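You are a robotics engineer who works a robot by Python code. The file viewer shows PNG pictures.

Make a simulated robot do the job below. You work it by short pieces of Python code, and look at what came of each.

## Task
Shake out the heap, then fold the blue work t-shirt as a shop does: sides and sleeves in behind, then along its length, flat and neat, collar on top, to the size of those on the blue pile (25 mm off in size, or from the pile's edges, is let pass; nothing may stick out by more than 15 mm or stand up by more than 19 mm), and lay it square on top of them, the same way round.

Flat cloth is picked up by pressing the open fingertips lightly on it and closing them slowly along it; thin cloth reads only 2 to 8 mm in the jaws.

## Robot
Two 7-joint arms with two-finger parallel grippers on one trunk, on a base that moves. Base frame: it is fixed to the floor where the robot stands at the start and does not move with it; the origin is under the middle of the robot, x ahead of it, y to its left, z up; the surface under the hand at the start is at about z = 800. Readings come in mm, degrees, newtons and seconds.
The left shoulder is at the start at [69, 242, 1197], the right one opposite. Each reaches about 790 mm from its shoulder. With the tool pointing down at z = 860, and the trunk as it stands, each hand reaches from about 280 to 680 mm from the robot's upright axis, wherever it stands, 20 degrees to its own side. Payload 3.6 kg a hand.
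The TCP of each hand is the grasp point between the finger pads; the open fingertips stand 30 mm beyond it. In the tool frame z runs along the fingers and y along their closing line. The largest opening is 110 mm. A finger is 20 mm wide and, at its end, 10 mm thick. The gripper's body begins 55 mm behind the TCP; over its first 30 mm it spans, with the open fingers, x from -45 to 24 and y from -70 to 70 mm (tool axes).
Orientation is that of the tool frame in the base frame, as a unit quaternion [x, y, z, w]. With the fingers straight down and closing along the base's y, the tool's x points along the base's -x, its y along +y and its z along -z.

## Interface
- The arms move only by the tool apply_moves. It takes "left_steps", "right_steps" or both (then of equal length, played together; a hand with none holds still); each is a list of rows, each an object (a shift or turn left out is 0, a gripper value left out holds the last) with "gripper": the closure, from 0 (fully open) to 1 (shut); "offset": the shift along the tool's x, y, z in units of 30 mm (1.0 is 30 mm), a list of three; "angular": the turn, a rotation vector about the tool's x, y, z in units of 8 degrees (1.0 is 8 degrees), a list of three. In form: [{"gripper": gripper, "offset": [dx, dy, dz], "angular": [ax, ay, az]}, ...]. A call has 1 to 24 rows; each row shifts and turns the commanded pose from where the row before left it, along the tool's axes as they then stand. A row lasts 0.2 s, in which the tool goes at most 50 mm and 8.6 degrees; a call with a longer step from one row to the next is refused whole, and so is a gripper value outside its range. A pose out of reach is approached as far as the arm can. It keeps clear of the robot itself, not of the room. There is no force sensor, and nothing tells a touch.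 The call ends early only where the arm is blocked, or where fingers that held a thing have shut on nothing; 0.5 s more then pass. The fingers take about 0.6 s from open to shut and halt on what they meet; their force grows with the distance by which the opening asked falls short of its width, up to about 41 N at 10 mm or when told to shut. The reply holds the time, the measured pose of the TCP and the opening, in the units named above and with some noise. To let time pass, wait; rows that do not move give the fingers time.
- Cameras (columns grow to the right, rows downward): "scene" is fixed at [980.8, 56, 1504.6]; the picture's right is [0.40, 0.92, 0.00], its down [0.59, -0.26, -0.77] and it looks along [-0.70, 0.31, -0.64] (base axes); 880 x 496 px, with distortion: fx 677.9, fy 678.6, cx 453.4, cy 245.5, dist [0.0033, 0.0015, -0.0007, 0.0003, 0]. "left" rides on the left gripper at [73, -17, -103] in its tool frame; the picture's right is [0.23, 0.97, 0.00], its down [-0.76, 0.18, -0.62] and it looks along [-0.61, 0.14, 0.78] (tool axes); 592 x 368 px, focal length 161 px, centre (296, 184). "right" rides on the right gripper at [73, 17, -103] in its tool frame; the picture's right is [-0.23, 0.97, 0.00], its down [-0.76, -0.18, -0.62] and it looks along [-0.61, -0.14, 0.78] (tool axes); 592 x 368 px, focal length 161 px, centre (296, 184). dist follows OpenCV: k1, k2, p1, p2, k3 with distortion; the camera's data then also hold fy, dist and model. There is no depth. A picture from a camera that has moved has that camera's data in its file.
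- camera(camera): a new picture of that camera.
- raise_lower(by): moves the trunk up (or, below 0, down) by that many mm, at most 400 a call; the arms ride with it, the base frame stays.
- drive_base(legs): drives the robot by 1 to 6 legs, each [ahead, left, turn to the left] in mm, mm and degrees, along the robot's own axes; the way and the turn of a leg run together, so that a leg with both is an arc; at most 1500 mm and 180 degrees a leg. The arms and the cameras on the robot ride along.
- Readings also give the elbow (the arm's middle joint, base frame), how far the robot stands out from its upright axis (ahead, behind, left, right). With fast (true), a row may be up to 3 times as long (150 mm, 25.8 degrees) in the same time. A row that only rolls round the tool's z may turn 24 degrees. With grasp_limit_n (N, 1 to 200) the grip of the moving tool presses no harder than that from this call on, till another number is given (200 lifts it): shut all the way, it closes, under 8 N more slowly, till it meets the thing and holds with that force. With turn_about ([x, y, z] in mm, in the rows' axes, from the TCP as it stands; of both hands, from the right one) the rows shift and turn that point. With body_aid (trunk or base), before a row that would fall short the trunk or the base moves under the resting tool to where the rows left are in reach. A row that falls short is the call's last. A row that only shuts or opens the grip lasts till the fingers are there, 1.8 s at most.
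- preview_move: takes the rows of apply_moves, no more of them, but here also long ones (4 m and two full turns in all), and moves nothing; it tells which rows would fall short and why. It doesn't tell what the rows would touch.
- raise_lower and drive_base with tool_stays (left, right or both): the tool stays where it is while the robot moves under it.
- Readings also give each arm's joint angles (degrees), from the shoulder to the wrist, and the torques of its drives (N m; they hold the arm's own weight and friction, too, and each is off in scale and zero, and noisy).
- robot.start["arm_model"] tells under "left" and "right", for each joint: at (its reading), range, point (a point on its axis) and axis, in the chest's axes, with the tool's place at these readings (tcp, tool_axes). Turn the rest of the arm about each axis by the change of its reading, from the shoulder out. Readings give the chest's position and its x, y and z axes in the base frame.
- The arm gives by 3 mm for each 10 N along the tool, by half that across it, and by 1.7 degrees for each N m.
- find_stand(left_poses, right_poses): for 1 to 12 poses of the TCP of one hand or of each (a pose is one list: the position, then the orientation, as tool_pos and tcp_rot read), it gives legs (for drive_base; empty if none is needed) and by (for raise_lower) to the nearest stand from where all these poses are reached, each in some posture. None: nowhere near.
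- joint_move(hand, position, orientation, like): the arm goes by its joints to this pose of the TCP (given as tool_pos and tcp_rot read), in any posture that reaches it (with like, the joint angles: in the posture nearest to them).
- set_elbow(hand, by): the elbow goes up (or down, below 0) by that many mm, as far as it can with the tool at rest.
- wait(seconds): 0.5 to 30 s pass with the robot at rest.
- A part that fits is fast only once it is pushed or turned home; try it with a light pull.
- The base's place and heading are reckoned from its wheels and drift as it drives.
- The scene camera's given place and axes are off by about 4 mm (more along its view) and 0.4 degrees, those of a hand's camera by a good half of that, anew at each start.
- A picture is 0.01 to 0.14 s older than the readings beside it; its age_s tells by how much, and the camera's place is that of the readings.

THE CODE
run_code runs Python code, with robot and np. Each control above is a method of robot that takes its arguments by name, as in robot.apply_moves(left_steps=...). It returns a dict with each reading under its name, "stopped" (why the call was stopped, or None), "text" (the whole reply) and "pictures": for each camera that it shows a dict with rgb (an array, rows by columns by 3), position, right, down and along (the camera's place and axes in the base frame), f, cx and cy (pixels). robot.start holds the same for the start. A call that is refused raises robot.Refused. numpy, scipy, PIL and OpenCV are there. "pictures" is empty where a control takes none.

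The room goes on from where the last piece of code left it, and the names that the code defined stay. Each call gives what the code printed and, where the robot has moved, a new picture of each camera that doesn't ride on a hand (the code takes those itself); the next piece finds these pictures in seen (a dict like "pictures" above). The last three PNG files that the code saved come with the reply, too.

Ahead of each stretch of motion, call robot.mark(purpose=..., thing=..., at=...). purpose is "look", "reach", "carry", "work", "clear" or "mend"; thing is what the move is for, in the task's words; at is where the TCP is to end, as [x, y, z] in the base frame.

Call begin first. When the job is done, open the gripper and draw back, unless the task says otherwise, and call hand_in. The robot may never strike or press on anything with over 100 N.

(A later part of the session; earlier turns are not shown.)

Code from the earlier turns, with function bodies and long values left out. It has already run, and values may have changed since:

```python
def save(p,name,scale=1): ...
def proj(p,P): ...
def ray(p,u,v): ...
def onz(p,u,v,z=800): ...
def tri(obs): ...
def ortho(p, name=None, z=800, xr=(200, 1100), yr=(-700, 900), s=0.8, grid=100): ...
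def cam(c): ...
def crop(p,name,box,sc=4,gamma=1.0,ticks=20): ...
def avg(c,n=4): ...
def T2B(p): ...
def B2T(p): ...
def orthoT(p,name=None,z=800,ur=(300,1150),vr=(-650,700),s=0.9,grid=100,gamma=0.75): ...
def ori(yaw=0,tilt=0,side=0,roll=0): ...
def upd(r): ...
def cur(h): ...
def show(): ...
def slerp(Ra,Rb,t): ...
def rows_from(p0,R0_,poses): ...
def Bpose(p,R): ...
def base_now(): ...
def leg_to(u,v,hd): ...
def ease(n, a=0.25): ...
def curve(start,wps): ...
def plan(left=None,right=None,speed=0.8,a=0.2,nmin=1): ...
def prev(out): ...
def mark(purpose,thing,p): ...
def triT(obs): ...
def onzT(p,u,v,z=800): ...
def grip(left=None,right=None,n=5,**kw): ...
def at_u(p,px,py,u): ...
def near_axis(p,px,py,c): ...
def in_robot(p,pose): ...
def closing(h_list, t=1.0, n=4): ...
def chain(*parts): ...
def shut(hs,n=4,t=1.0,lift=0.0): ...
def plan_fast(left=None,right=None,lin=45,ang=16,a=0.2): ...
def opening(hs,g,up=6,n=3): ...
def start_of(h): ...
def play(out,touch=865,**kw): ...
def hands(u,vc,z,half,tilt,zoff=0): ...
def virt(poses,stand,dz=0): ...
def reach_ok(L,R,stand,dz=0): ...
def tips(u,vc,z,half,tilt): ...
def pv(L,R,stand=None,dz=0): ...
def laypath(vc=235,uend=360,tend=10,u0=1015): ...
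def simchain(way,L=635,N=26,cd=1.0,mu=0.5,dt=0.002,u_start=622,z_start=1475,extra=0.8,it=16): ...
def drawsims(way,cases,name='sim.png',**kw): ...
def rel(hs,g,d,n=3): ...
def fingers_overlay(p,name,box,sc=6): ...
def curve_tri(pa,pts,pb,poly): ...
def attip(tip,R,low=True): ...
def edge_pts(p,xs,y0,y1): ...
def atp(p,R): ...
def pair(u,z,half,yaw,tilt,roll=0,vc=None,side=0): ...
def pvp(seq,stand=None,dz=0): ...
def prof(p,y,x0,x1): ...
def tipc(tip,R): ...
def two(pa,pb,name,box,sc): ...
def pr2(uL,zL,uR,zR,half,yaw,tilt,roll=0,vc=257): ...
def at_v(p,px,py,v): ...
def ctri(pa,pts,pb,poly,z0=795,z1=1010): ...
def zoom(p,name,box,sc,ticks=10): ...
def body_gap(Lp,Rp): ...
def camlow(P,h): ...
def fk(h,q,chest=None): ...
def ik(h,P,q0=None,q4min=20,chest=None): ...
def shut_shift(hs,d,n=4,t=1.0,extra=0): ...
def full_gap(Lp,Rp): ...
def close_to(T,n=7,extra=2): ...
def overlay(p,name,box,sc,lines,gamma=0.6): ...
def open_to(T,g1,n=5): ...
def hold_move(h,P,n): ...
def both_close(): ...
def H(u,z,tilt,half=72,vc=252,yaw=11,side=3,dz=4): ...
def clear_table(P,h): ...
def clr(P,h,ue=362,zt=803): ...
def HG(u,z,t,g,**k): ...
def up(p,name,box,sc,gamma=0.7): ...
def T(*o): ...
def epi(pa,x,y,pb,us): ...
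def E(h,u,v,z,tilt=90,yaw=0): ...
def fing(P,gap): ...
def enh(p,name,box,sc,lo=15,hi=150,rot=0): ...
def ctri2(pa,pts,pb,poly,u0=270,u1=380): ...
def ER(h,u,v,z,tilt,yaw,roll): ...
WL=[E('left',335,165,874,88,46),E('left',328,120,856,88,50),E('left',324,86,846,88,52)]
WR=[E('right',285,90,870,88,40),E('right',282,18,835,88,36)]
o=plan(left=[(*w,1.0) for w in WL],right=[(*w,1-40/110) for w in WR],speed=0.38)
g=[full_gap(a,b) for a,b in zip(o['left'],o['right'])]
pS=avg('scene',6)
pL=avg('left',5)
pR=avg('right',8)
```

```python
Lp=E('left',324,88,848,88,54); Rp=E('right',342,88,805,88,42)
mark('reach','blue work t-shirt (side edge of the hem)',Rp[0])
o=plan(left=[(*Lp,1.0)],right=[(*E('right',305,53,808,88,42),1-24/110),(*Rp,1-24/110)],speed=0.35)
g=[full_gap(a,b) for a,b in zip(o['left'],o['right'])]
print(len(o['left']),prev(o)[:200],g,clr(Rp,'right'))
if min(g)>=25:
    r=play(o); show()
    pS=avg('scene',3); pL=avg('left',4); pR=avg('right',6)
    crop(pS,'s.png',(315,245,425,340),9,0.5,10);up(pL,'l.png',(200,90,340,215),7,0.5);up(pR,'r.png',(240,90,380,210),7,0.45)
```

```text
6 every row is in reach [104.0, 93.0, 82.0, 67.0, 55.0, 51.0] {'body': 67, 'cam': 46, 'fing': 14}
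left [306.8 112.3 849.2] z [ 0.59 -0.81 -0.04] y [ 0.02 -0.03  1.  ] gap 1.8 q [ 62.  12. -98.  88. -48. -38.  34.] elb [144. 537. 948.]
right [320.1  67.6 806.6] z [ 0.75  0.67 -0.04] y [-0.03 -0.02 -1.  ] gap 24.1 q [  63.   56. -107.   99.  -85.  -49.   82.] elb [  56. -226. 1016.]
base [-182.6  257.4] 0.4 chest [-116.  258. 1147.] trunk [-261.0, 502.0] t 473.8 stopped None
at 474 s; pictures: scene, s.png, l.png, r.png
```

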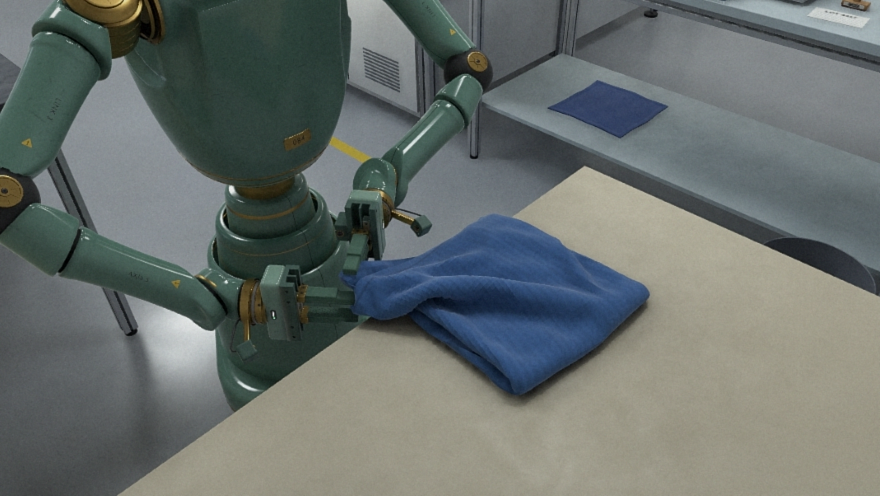

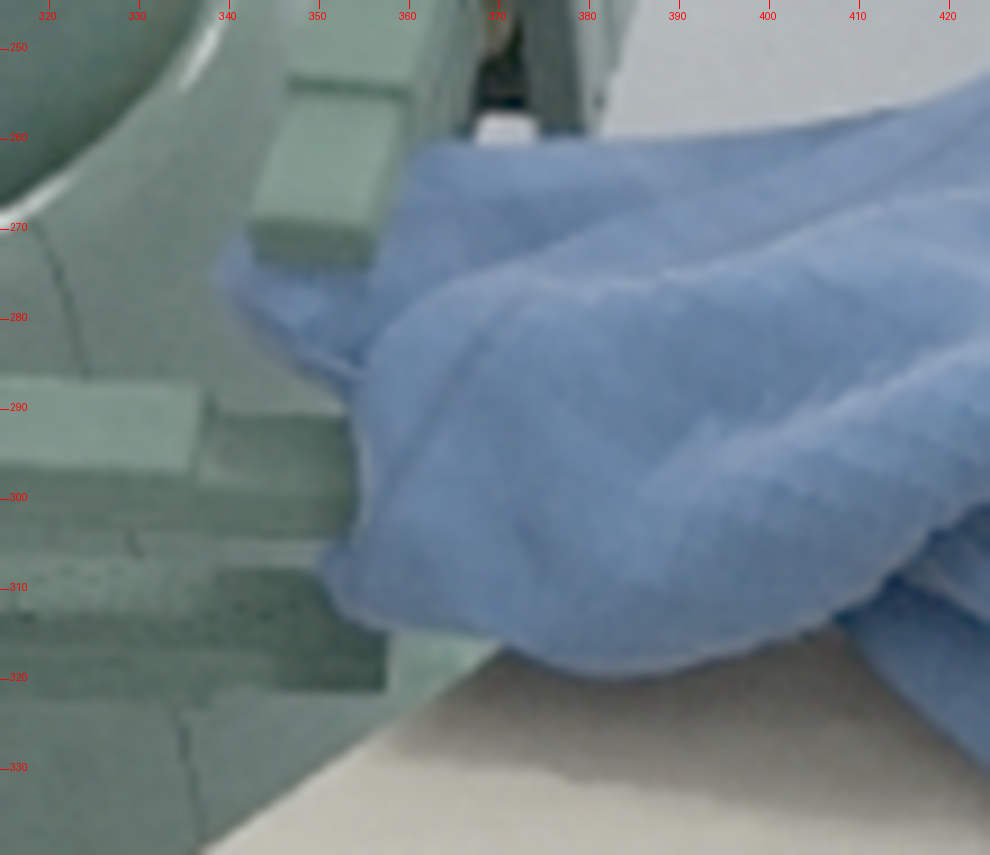

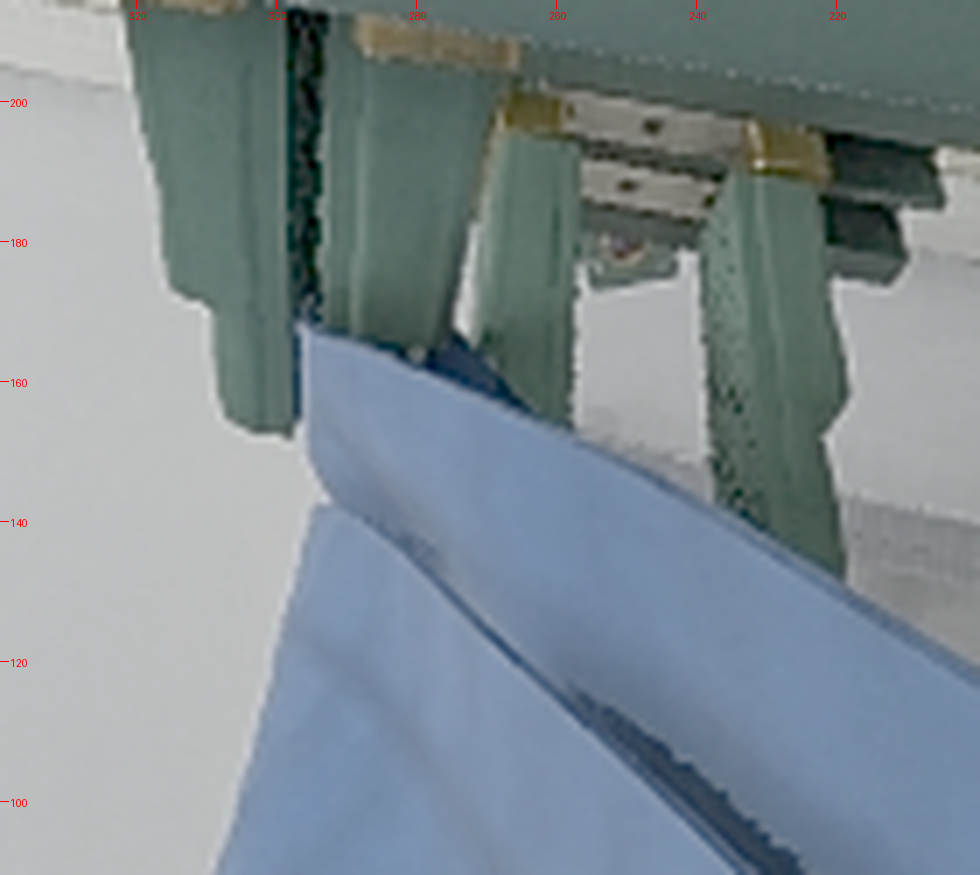

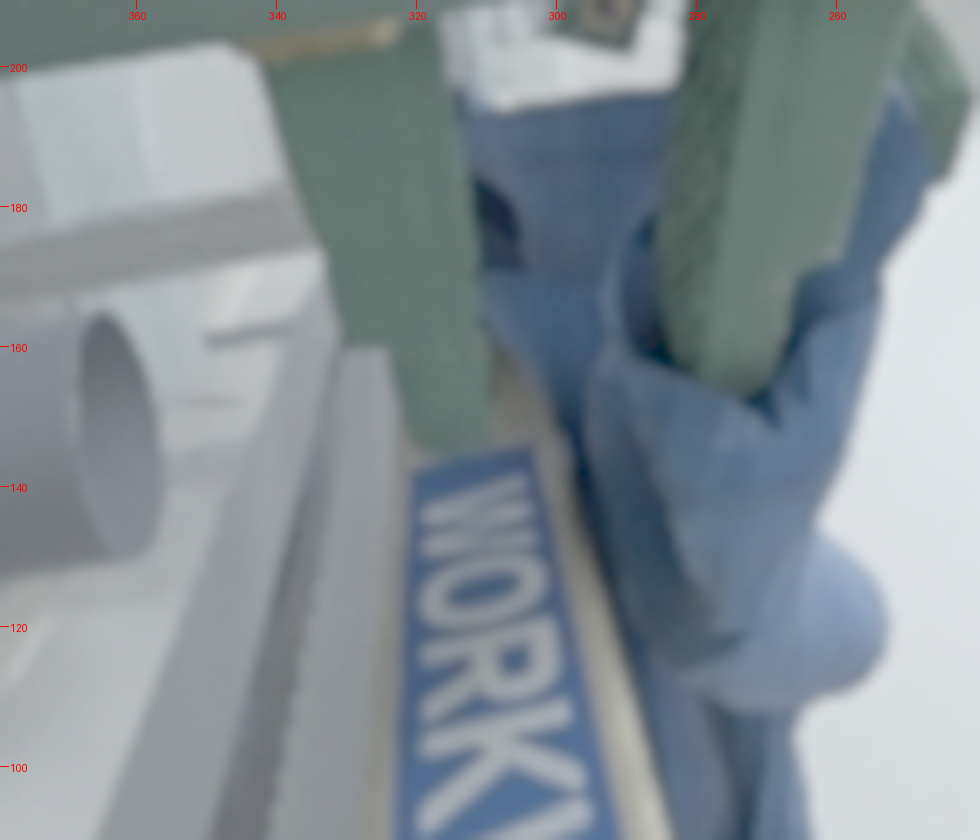

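```python
o=close_to({'right':E('right',347,92,809,88,42)},n=3,extra=2)
r=play(o); show()
pS=avg('scene',3); pR=avg('right',6)
crop(pS,'s.png',(315,245,425,340),8,0.5,10);up(pR,'r.png',(240,90,380,210),7,0.45)
```

```text
left [306.8 112.4 849.2] z [ 0.59 -0.81 -0.04] y [ 0.02 -0.03  1.  ] gap 1.8 q [ 62.  12. -98.  88. -48. -38.  34.] elb [144. 537. 948.]
right [324.6  71.6 810. ] z [ 0.75  0.66 -0.04] y [-0.03 -0.02 -1.  ] gap 1.8 q [  63.   56. -106.   99.  -85.  -48.   81.] elb [  58. -225. 1017.]
base [-182.6  257.4] 0.4 chest [-116.  258. 1147.] trunk [-261.0, 502.0] t 475.4 stopped None
at 475 s; pictures: scene, s.png, r.png
```

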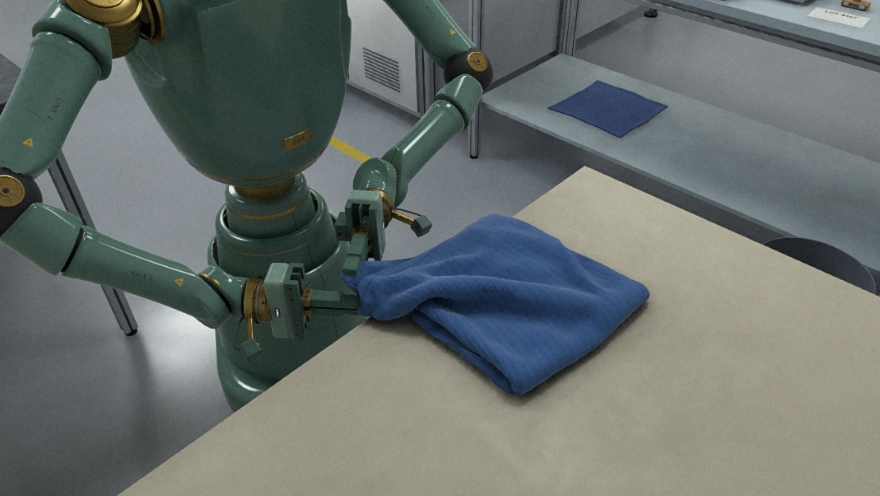

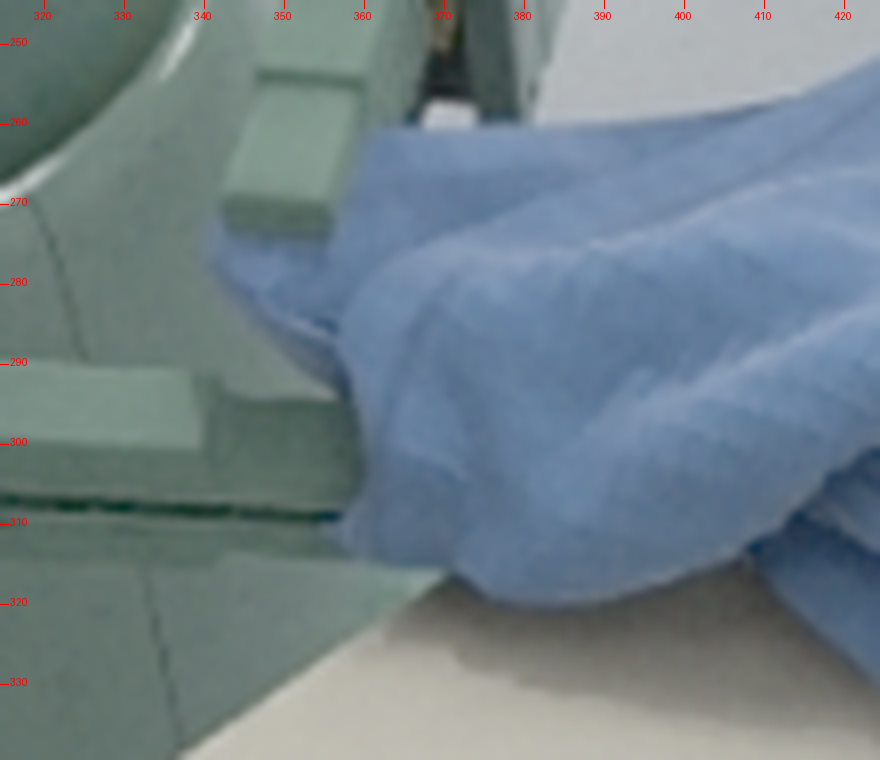

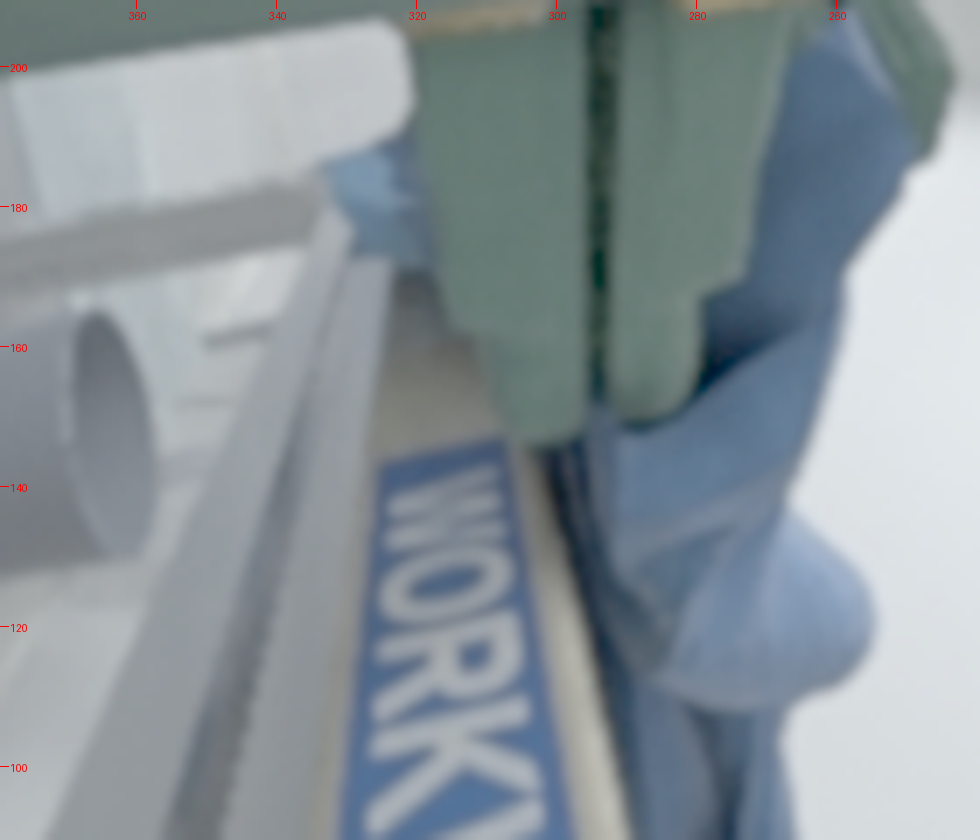

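```python
mark('work','blue work t-shirt (straighten both layers of the hem)',ER('right',322,58,872,88,30,60)[0])
r=play(plan(right=[(*E('right',333,72,820,88,40),1.0)],speed=0.25)); show()
if opening('right')>1.2 if callable(opening) else True:
    Lpre=E('left',280,222,842,88,25); Rp=ER('right',322,58,872,88,28,60)
    o=chain(lambda:rel(['left'],1-16/110,(-3,4,0),n=2),
        lambda:plan(left=[(*E('left',290,130,850,88,50),1-24/110),(*Lpre,1-46/110)],right=[(*ER('right',326,62,835,88,36,15),1.0),(*Rp,1.0)],speed=0.9))
    g=[full_gap(a,b) for a,b in zip(o['left'],o['right'])]
    print(len(o['left']),prev(o)[:200],g)
    if min(g)>=25:
        r=play(o); show()
        pS=avg('scene',6); pL=avg('left',5); pR=avg('right',6)
        pS101,pL101,pR101=pS,pL,pR
        crop(pS,'s.png',(290,185,560,365),4,0.55,20);up(pL,'l.png',(200,20,400,215),5,0.5);up(pR,'r.png',(200,20,440,210),4.3,0.45)
```

```text
left [306.6 112.3 849.3] z [ 0.59 -0.81 -0.04] y [ 0.02 -0.03  1.  ] gap 1.8 q [ 62.  12. -98.  88. -48. -38.  34.] elb [144. 537. 948.]
right [310.4  52.2 822. ] z [ 0.77  0.64 -0.04] y [-0.04 -0.02 -1.  ] gap 1.8 q [  62.   61. -106.  104.  -83.  -49.   79.] elb [  41. -240. 1028.]
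base [-182.6  257.4] 0.4 chest [-116.  258. 1147.] trunk [-261.0, 502.0] t 476.4 stopped None
Traceback (most recent call last):
  File "code262", line 3, in <module>
    if opening('right')>1.2 if callable(opening) else True:
       ~~~~~~~^^^^^^^^^
TypeError: opening() missing 1 required positional argument: 'g'
at 477 s; pictures: scene
```

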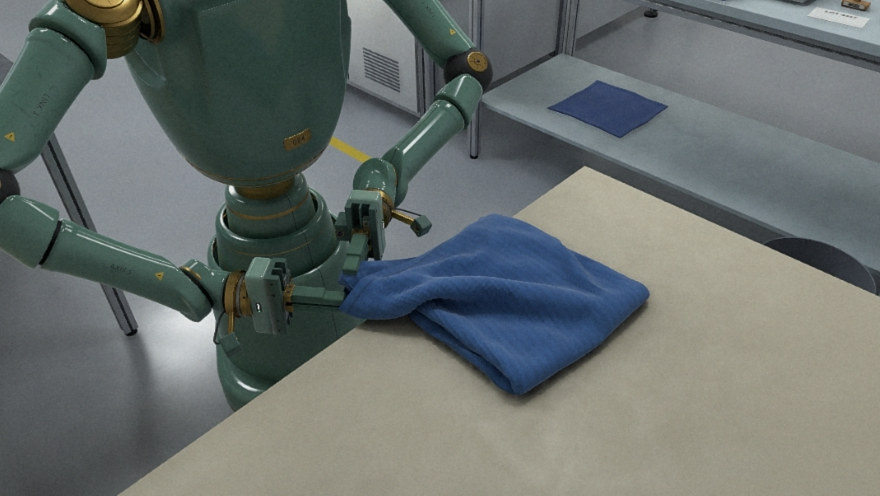

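```python
Lpre=E('left',278,222,842,88,25); Rp=ER('right',322,58,872,88,28,60)
o=chain(lambda:rel(['left'],1-16/110,(-3,4,0),n=2),
    lambda:plan(left=[(*E('left',288,130,850,88,50),1-24/110),(*Lpre,1-46/110)],right=[(*ER('right',326,62,835,88,36,15),1.0),(*Rp,1.0)],speed=0.9))
g=[full_gap(a,b) for a,b in zip(o['left'],o['right'])]
print(len(o['left']),prev(o)[:200],g)
if min(g)>=25:
    r=play(o); show()
    pS=avg('scene',6); pL=avg('left',5); pR=avg('right',6)
    pS101,pL101,pR101=pS,pL,pR
    crop(pS,'s.png',(290,185,560,365),4,0.55,20);up(pL,'l.png',(200,20,400,215),5,0.5);up(pR,'r.png',(200,20,440,210),4.3,0.45)
```

```text
11 every row is in reach [62.0, 64.0, 68.0, 84.0, 97.0, 105.0, 112.0, 113.0, 115.0, 116.0, 116.0]
left [250.5 234.8 843.7] z [ 0.91 -0.42 -0.04] y [ 0.04 -0.02  1.  ] gap 44.8 q [ 42.  24. -91. 111. -36. -76.  23.] elb [ 58. 601. 892.]
right [295.7  43.8 873.4] z [ 0.88  0.47 -0.04] y [ 0.39 -0.78 -0.5 ] gap 1.8 q [  65.   66. -107.  120.  -56.  -57.   -3.] elb [  24. -257. 1049.]
base [-182.6  257.4] 0.4 chest [-116.  258. 1148.] trunk [-261.0, 502.0] t 479.2 stopped None
at 480 s; pictures: scene, s.png, l.png, r.png
```

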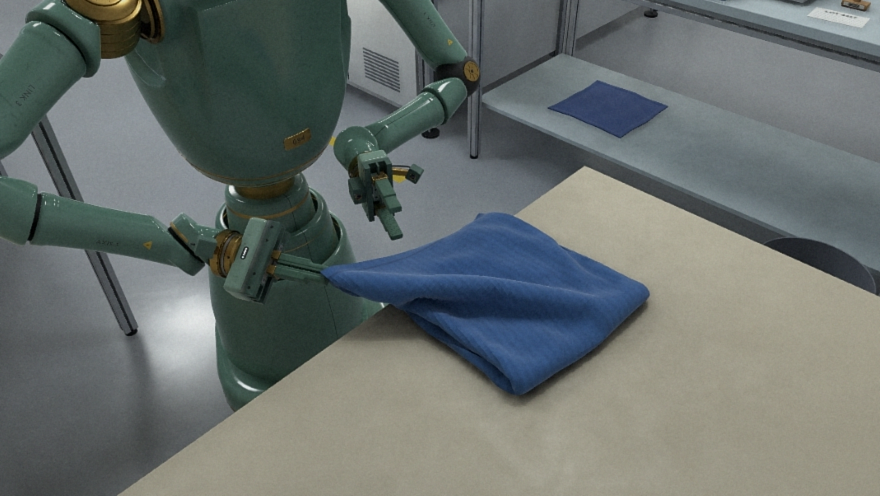

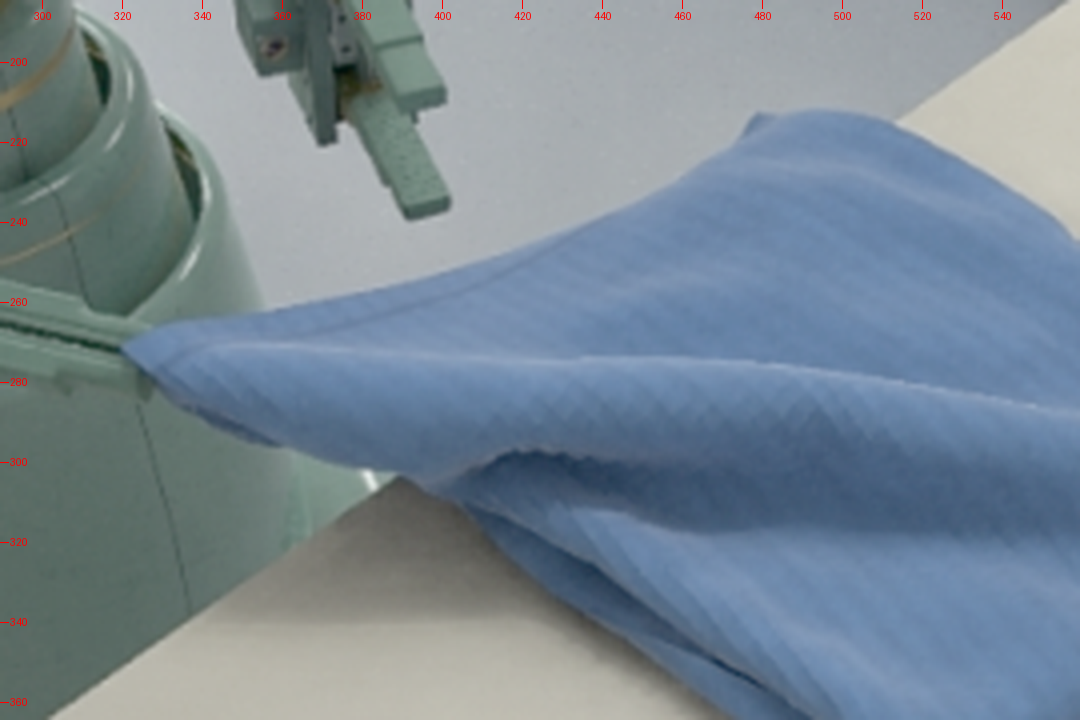

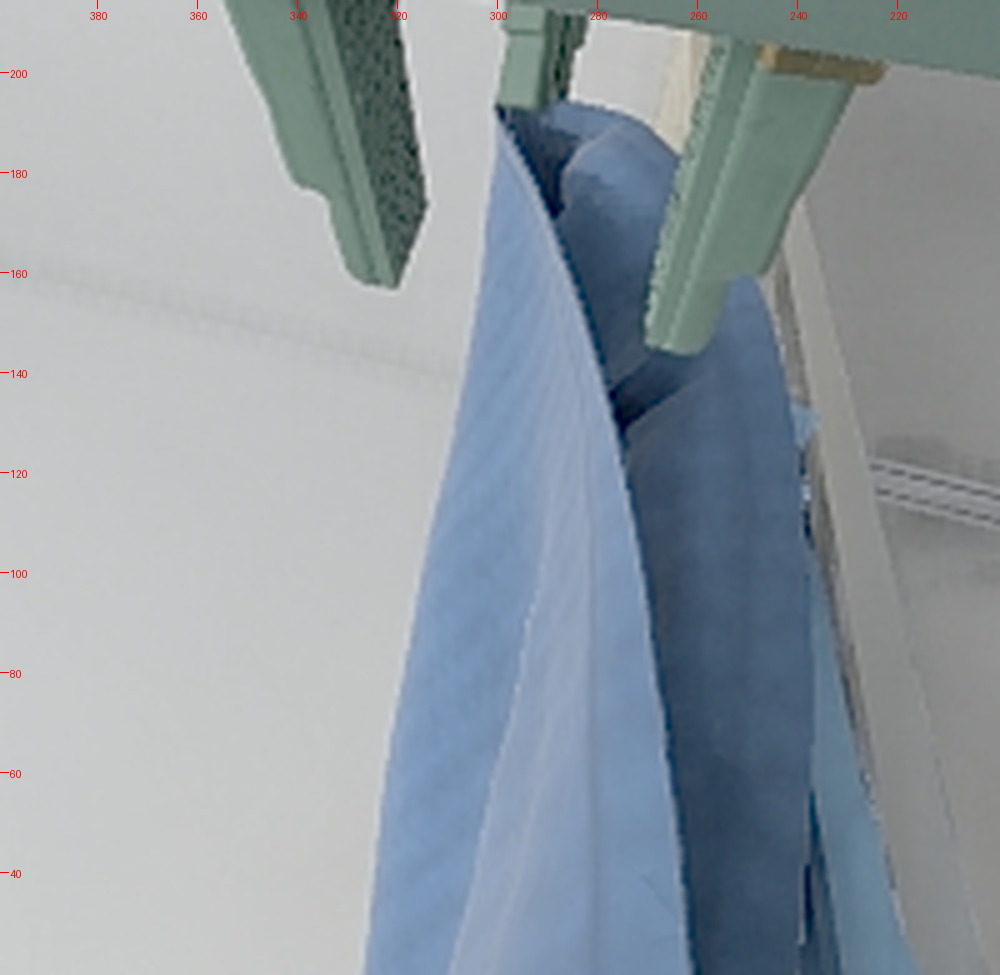

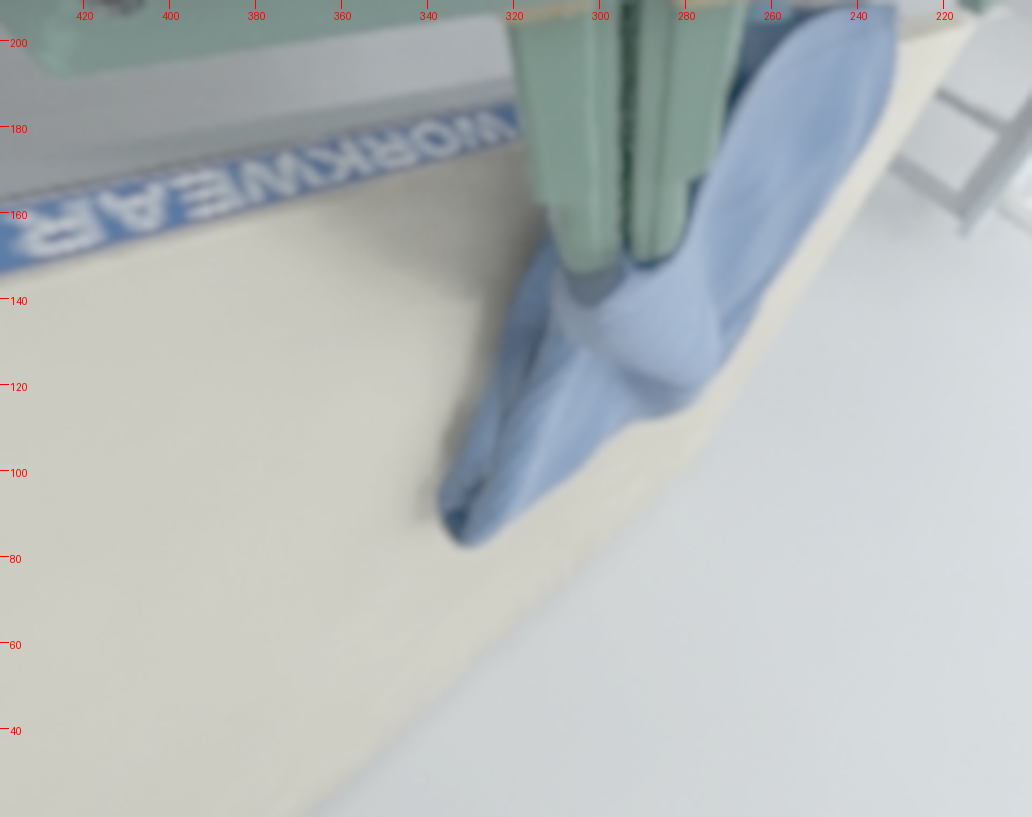

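```python
enh(pL,'l.png',(215,0,320,205),5,18,190,1)
print(B2T(pL['position']).round())
for a in ctri2(pL,[(299,192),(290,172),(281,148),(274,120),(268,80),(263,40),(260,10)],pS,[(320,271),(333,265),(360,261),(400,253),(430,243),(455,232),(472,220),(480,214)],290,380): print(a)
for px in [(290,194),(275,191),(265,183),(248,158),(242,135),(238,110),(237,80),(237,55),(240,20),(236,131)]:
    print(px,[at_u(pL,*px,u).tolist() for u in(305,315,325,335)])
orthoT(pS,'s.png',820,(270,720),(20,440),2.0,50,0.6)
```

```text
[187. 344. 831.]
((299, 192), [([316.0, 67.0, 874.0], 0.1)])
((290, 172), [([317.0, 131.0, 846.0], 0.5), ([318.0, 129.0, 846.0], 0.6)])
((281, 148), [([319.0, 180.0, 826.0], 0.4)])
((274, 120), [([321.0, 220.0, 814.0], 0.4)])
((268, 80), [([323.0, 258.0, 805.0], 0.4)])
((263, 40), [([324.0, 284.0, 801.0], 0.1)])
((260, 10), [([325.0, 298.0, 798.0], 0.3)])
(290, 194) [[305.0, 74.0, 857.0], [315.0, 51.0, 859.0], [325.0, 28.0, 861.0], [335.0, 5.0, 863.0]]
(275, 191) [[305.0, 74.0, 829.0], [315.0, 51.0, 829.0], [325.0, 28.0, 829.0], [335.0, 5.0, 828.0]]
(265, 183) [[305.0, 98.0, 810.0], [315.0, 77.0, 808.0], [325.0, 56.0, 807.0], [335.0, 35.0, 805.0]]
(248, 158) [[305.0, 162.0, 787.0], [315.0, 146.0, 783.0], [325.0, 131.0, 779.0], [335.0, 115.0, 775.0]]
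(242, 135) [[305.0, 203.0, 783.0], [315.0, 191.0, 779.0], [325.0, 179.0, 775.0], [335.0, 167.0, 771.0]]
(238, 110) [[305.0, 235.0, 783.0], [315.0, 226.0, 779.0], [325.0, 217.0, 775.0], [335.0, 208.0, 771.0]]
(237, 80) [[305.0, 263.0, 786.0], [315.0, 256.0, 782.0], [325.0, 249.0, 778.0], [335.0, 242.0, 774.0]]
(237, 55) [[305.0, 280.0, 788.0], [315.0, 275.0, 784.0], [325.0, 269.0, 780.0], [335.0, 264.0, 777.0]]
(240, 20) [[305.0, 298.0, 792.0], [315.0, 295.0, 789.0], [325.0, 291.0, 785.0], [335.0, 287.0, 782.0]]
(236, 131) [[305.0, 207.0, 777.0], [315.0, 196.0, 773.0], [325.0, 184.0, 768.0], [335.0, 173.0, 764.0]]
at 480 s; pictures: l.png, s.png
```

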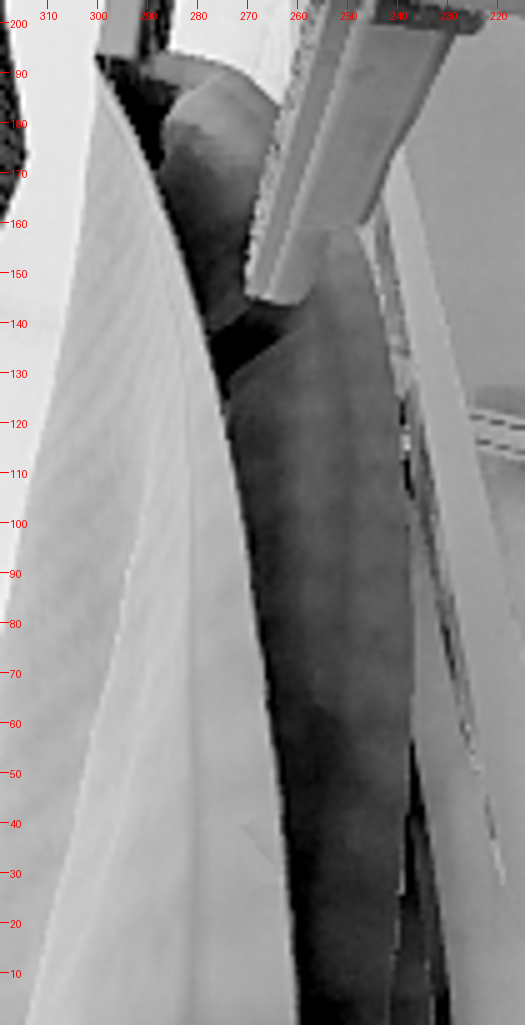

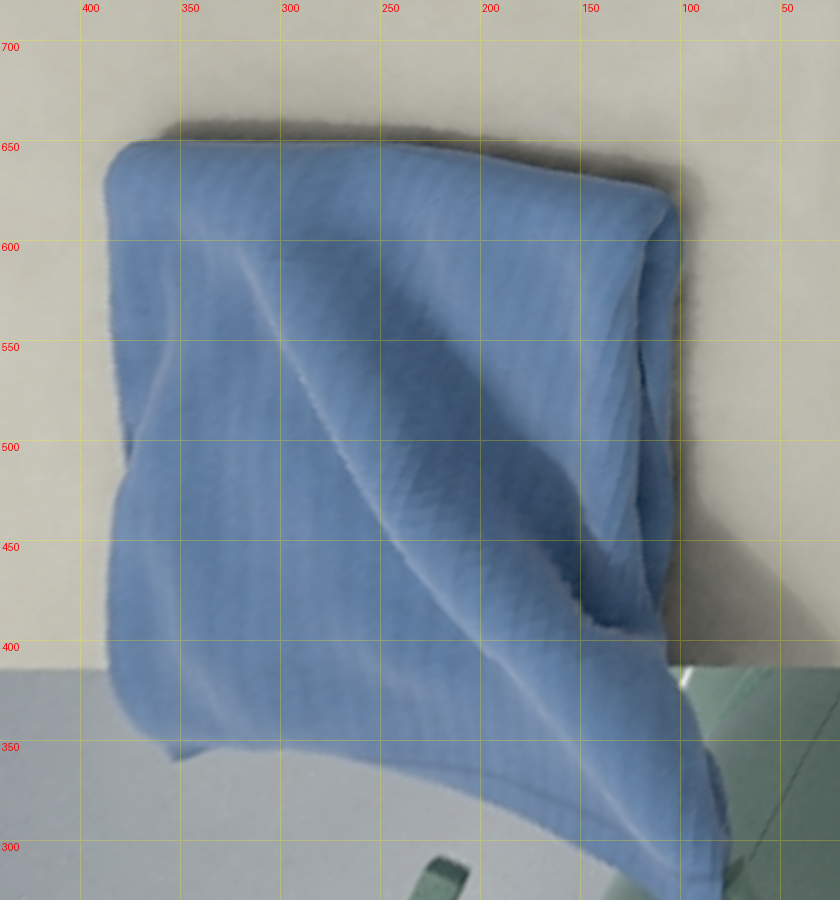

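```python
Lpre=E('left',284,220,838,88,25); Rp=ER('right',342,68,942,88,28,90)
o=plan(left=[(*Lpre,1-70/110)],right=[(*Rp,1.0)],speed=0.6)
print(len(o['left']),prev(o)[:200])
r=play(o); show()
pS=avg('scene',6); pL=avg('left',6)
pS102,pL102=pS,pL
crop(pS,'s.png',(290,165,670,410),2.9,0.55,20);up(pL,'l.png',(200,10,400,215),5,0.5)
```

```text
6 every row is in reach
left [257.3 232.7 839.8] z [ 0.91 -0.42 -0.04] y [ 0.03 -0.02  1.  ] gap 71.0 q [ 43.  23. -91. 109. -37. -75.  24.] elb [ 61. 597. 892.]
right [315.7  53.9 942.3] z [ 0.88  0.47 -0.04] y [ 0.47 -0.88  0.  ] gap 1.8 q [  79.   69. -109.  128.  -43.  -52.  -43.] elb [  30. -263. 1084.]
base [-182.6  257.4] 0.4 chest [-116.  259. 1148.] trunk [-261.0, 502.0] t 481.3 stopped None
at 481 s; pictures: scene, s.png, l.png
```

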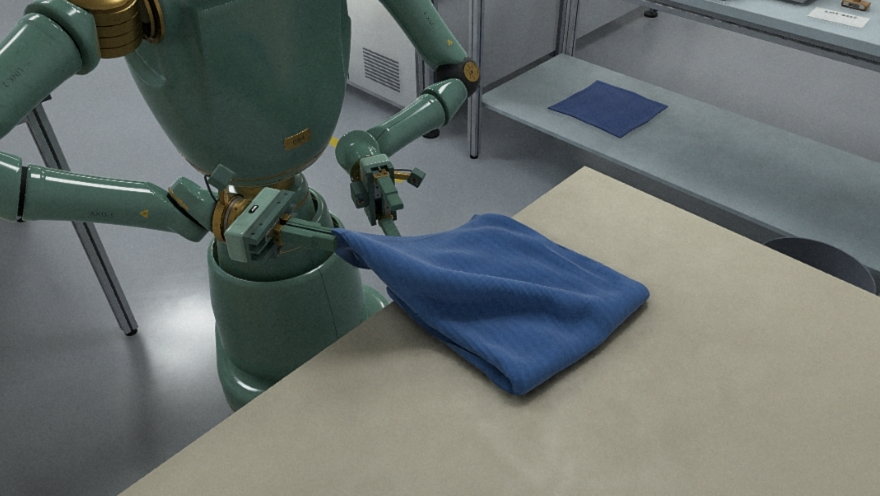

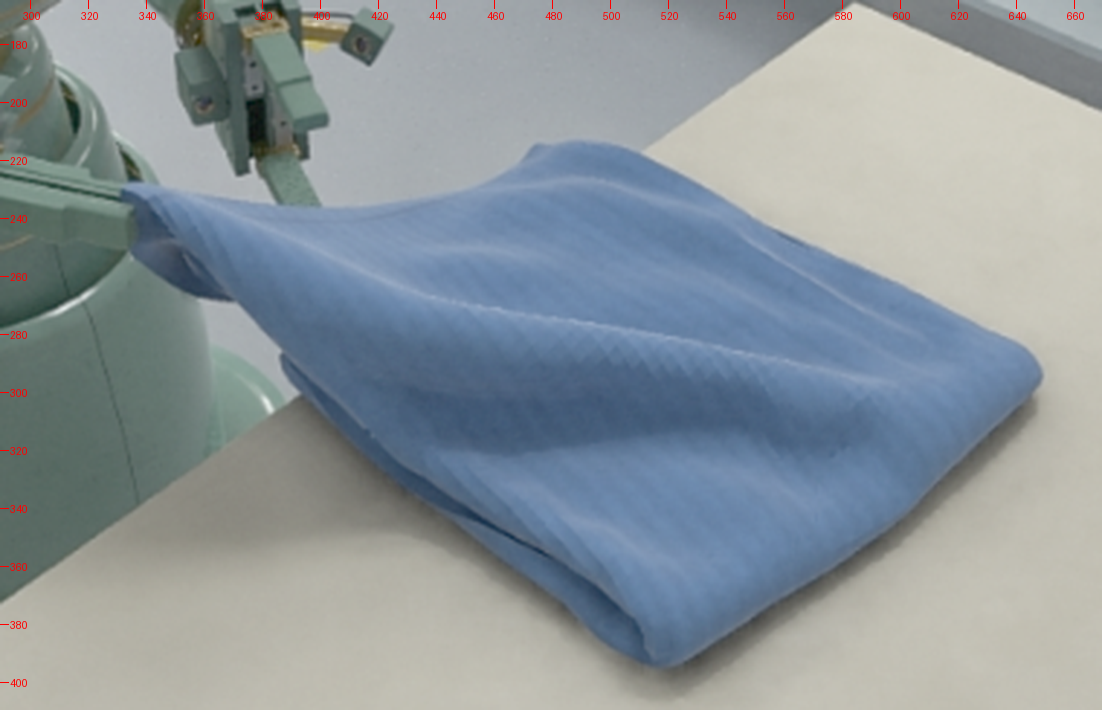

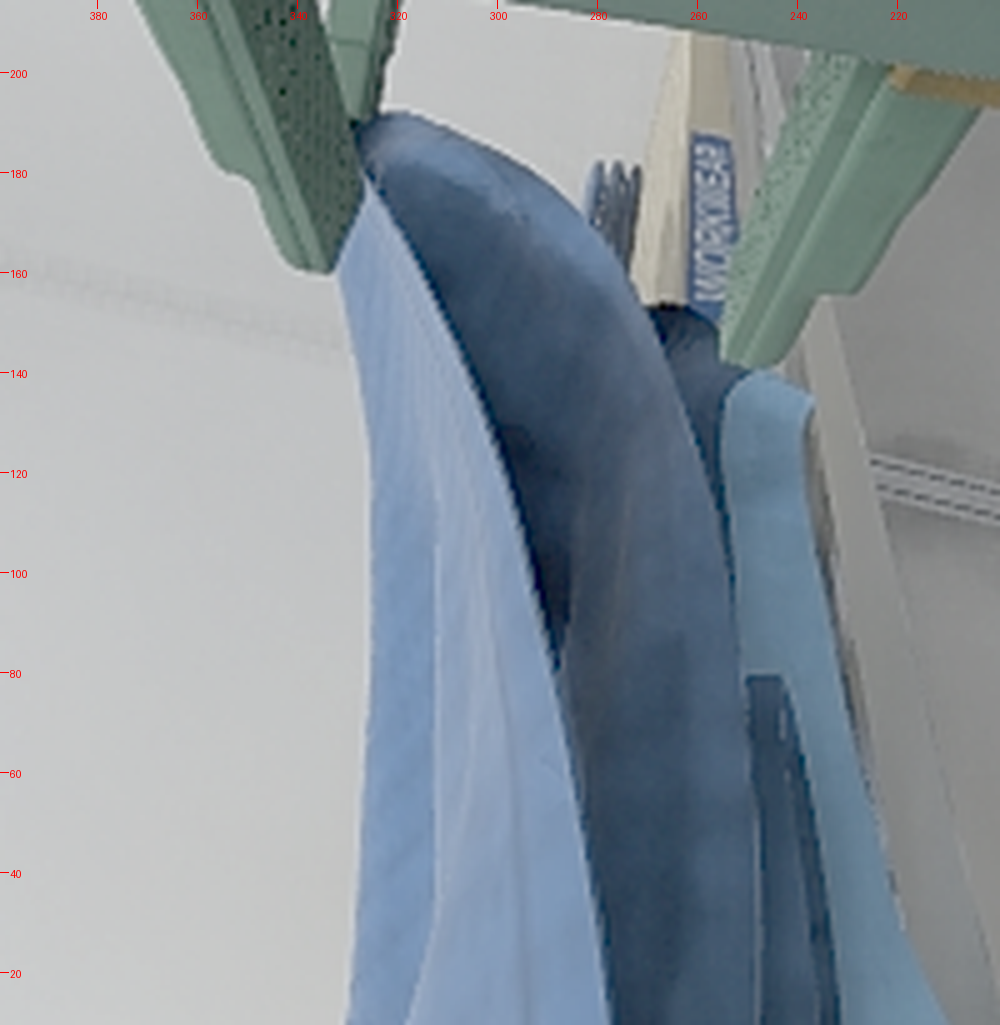

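```python
for a in ctri2(pL,[(326,180),(312,155),(301,130),(293,100),(287,75),(282,45),(278,15)],pS,[(332,228),(350,231),(375,235),(400,236),(430,235),(450,231),(465,224),(475,214)],290,380): print(a)
for px in [(322,192),(300,185),(280,168),(268,148),(260,128),(254,105),(251,80),(248,40)]:
    print(px,[at_u(pL,*px,u).tolist() for u in(305,315,325,335)])
print('rib seam / flap corner')
for px in [(250,140),(255,132),(255,115),(237,134),(250,79),(243,79),(269,153),(258,150)]:
    print(px,[at_u(pL,*px,u).tolist() for u in(330,340,350)])
print(T((pL,237,134),(pL101,236,131)),T((pL,243,79),(pL101,237,56)))
```

```text
((326, 180), [([325.0, 124.0, 903.0], 0.1)])
((312, 155), [([323.0, 182.0, 863.0], 0.3)])
((301, 130), [([321.0, 220.0, 840.0], 0.1)])
((293, 100), [([324.0, 248.0, 826.0], 0.1)])
((287, 75), [([325.0, 267.0, 818.0], 0.2)])
((282, 45), [([326.0, 285.0, 811.0], 0.3)])
((278, 15), [([327.0, 299.0, 807.0], 0.1)])
(322, 192) [[305.0, 120.0, 899.0], [315.0, 99.0, 906.0], [325.0, 79.0, 912.0], [335.0, 59.0, 918.0]]
(300, 185) [[305.0, 128.0, 861.0], [315.0, 109.0, 864.0], [325.0, 89.0, 867.0], [335.0, 70.0, 870.0]]
(280, 168) [[305.0, 163.0, 827.0], [315.0, 147.0, 827.0], [325.0, 131.0, 827.0], [335.0, 115.0, 827.0]]
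(268, 148) [[305.0, 199.0, 810.0], [315.0, 186.0, 808.0], [325.0, 173.0, 806.0], [335.0, 160.0, 805.0]]
(260, 128) [[305.0, 225.0, 801.0], [315.0, 215.0, 799.0], [325.0, 204.0, 796.0], [335.0, 194.0, 794.0]]
(254, 105) [[305.0, 249.0, 796.0], [315.0, 241.0, 793.0], [325.0, 232.0, 791.0], [335.0, 224.0, 788.0]]
(251, 80) [[305.0, 269.0, 795.0], [315.0, 262.0, 792.0], [325.0, 256.0, 789.0], [335.0, 249.0, 786.0]]
(248, 40) [[305.0, 292.0, 794.0], [315.0, 287.0, 791.0], [325.0, 282.0, 789.0], [335.0, 278.0, 786.0]]
rib seam / flap corner
(250, 140) [[330.0, 174.0, 782.0], [340.0, 162.0, 779.0], [350.0, 149.0, 776.0]]
(255, 132) [[330.0, 191.0, 789.0], [340.0, 179.0, 786.0], [350.0, 168.0, 784.0]]
(255, 115) [[330.0, 216.0, 790.0], [340.0, 207.0, 787.0], [350.0, 197.0, 784.0]]
(237, 134) [[330.0, 180.0, 767.0], [340.0, 168.0, 762.0], [350.0, 156.0, 758.0]]
(250, 79) [[330.0, 253.0, 787.0], [340.0, 246.0, 784.0], [350.0, 240.0, 781.0]]
(243, 79) [[330.0, 251.0, 781.0], [340.0, 244.0, 777.0], [350.0, 238.0, 774.0]]
(269, 153) [[330.0, 156.0, 807.0], [340.0, 142.0, 806.0], [350.0, 128.0, 805.0]]
(258, 150) [[330.0, 157.0, 792.0], [340.0, 143.0, 790.0], [350.0, 130.0, 787.0]]
([344.0, 163.0, 760.0], [0.4, 0.4]) ([214.0, 330.0, 821.0], [0.5, 0.5])
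at 481 s; pictures: none, as the robot has not moved
```

```python
Lp=E('left',333,178,839,88,28)
mark('reach','blue work t-shirt (both layers of the hem)',Lp[0])
o=plan(left=[(*E('left',300,197,839,88,27),1-88/110),(*Lp,1-88/110)],speed=0.33)
print(len(o['left']),prev(o)[:200],full_gap(Lp,cur('right')))
r=play(o); show()
pS=avg('scene',3); pL=avg('left',5)
crop(pS,'s.png',(310,175,510,325),5,0.55,20);up(pL,'l.png',(200,40,400,215),5,0.5)
```

```text
4 every row is in reach 77.0
left [307.  192.8 840.3] z [ 0.88 -0.47 -0.03] y [ 0.03 -0.02  1.  ] gap 87.8 q [ 49.  16. -90.  98. -35. -67.  25.] elb [ 95. 562. 904.]
right [315.7  54.1 942.3] z [ 0.88  0.47 -0.03] y [ 0.47 -0.88  0.  ] gap 1.8 q [  79.   69. -109.  128.  -43.  -52.  -42.] elb [  30. -263. 1084.]
base [-182.6  257.4] 0.4 chest [-116.  259. 1148.] trunk [-261.0, 502.0] t 482.8 stopped None
at 483 s; pictures: scene, s.png, l.png
```

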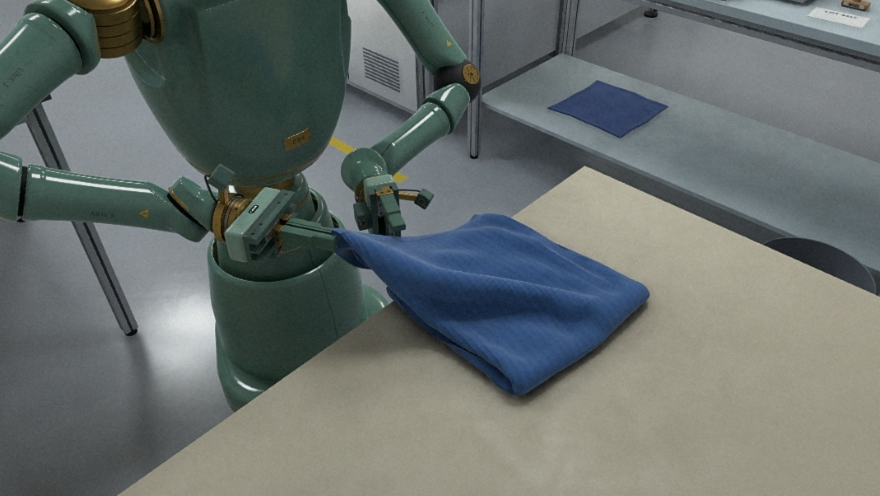

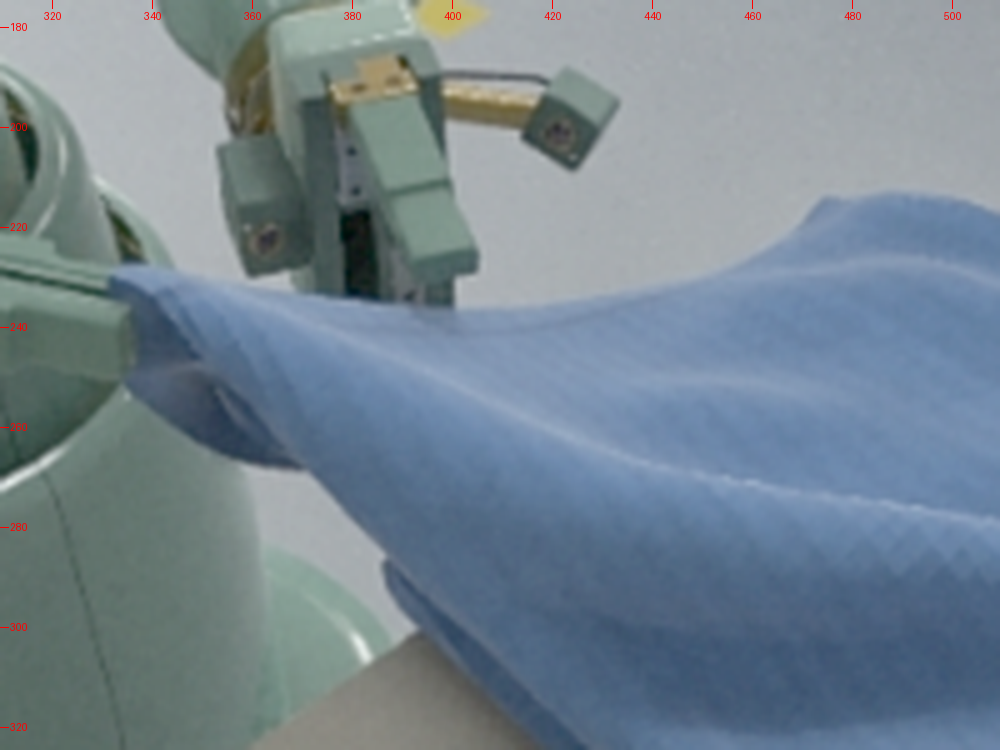

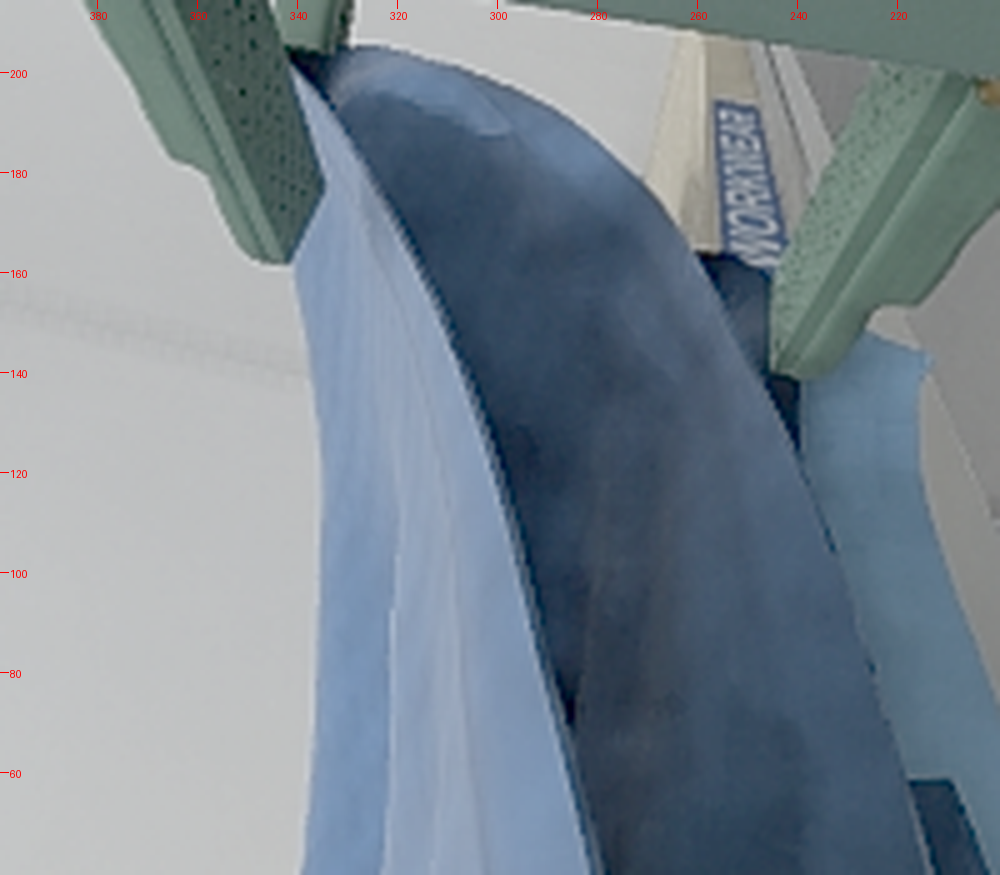

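```python
for a in ctri2(pL,[(300,197),(280,185),(265,171),(256,157),(247,140),(239,122),(231,100),(224,78)],pL102,[(322,192),(310,189),(300,185),(290,178),(280,168),(273,157),(268,148),(260,128),(254,105),(251,80),(248,40)],280,370): print(a)
print(T((pL,217,58),(pL102,250,79)),T((pL,209,58),(pL102,243,79)),T((pL,213,143),(pL102,237,134)),T((pL,259,164),(pL102,269,153)))
```

```text
((300, 197), [([333.0, 77.0, 866.0], 0.1)])
((280, 185), [([328.0, 120.0, 832.0], 0.1)])
((265, 171), [([321.0, 163.0, 814.0], 0.0)])
((256, 157), [([325.0, 179.0, 805.0], 0.1)])
((247, 140), [([329.0, 195.0, 797.0], 0.2)])
((239, 122), [([331.0, 211.0, 792.0], 0.0)])
((231, 100), [([336.0, 224.0, 788.0], 0.2)])
((224, 78), [([334.0, 240.0, 787.0], 0.2)])
([335.0, 250.0, 786.0], [0.2, 0.2]) ([344.0, 242.0, 776.0], [0.1, 0.1]) ([327.0, 183.0, 768.0], [0.2, 0.2]) ([332.0, 153.0, 806.0], [1.1, 1.1])
at 483 s; pictures: none, as the robot has not moved
```

```python
def closeL():
    a=close_to({'left':E('left',355,169,850,88,28)},n=6,extra=2)
    b=hold_move('right',ER('right',338,72,905,88,28,70),6); b+= [b[-1]]*2
    return {'left':a['left'],'right':b}
o=chain(lambda:plan(left=[(*E('left',342,175,845,88,28),1-85/110)],speed=0.5),closeL)
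print(len(o['left']),prev(o)[:200],min(full_gap(a,b) for a,b in zip(o['left'],o['right'])))
r=play(o); show()
pS=avg('scene',3); pL=avg('left',5)
crop(pS,'s.png',(310,175,510,325),5,0.55,20);up(pL,'l.png',(200,40,400,215),5,0.5)
```

```text
9 every row is in reach 47.0
left [329.1 182.6 850.8] z [ 0.88 -0.47 -0.03] y [ 0.03 -0.02  1.  ] gap 2.4 q [ 52.  14. -89.  95. -33. -64.  24.] elb [106. 551. 911.]
right [311.   57.4 906.5] z [ 0.88  0.47 -0.04] y [ 0.43 -0.84 -0.34] gap 1.8 q [  72.   66. -108.  124.  -48.  -55.  -19.] elb [  35. -256. 1063.]
base [-182.6  257.4] 0.4 chest [-116.  259. 1147.] trunk [-261.0, 502.0] t 485.0 stopped None
at 485 s; pictures: scene, s.png, l.png
```

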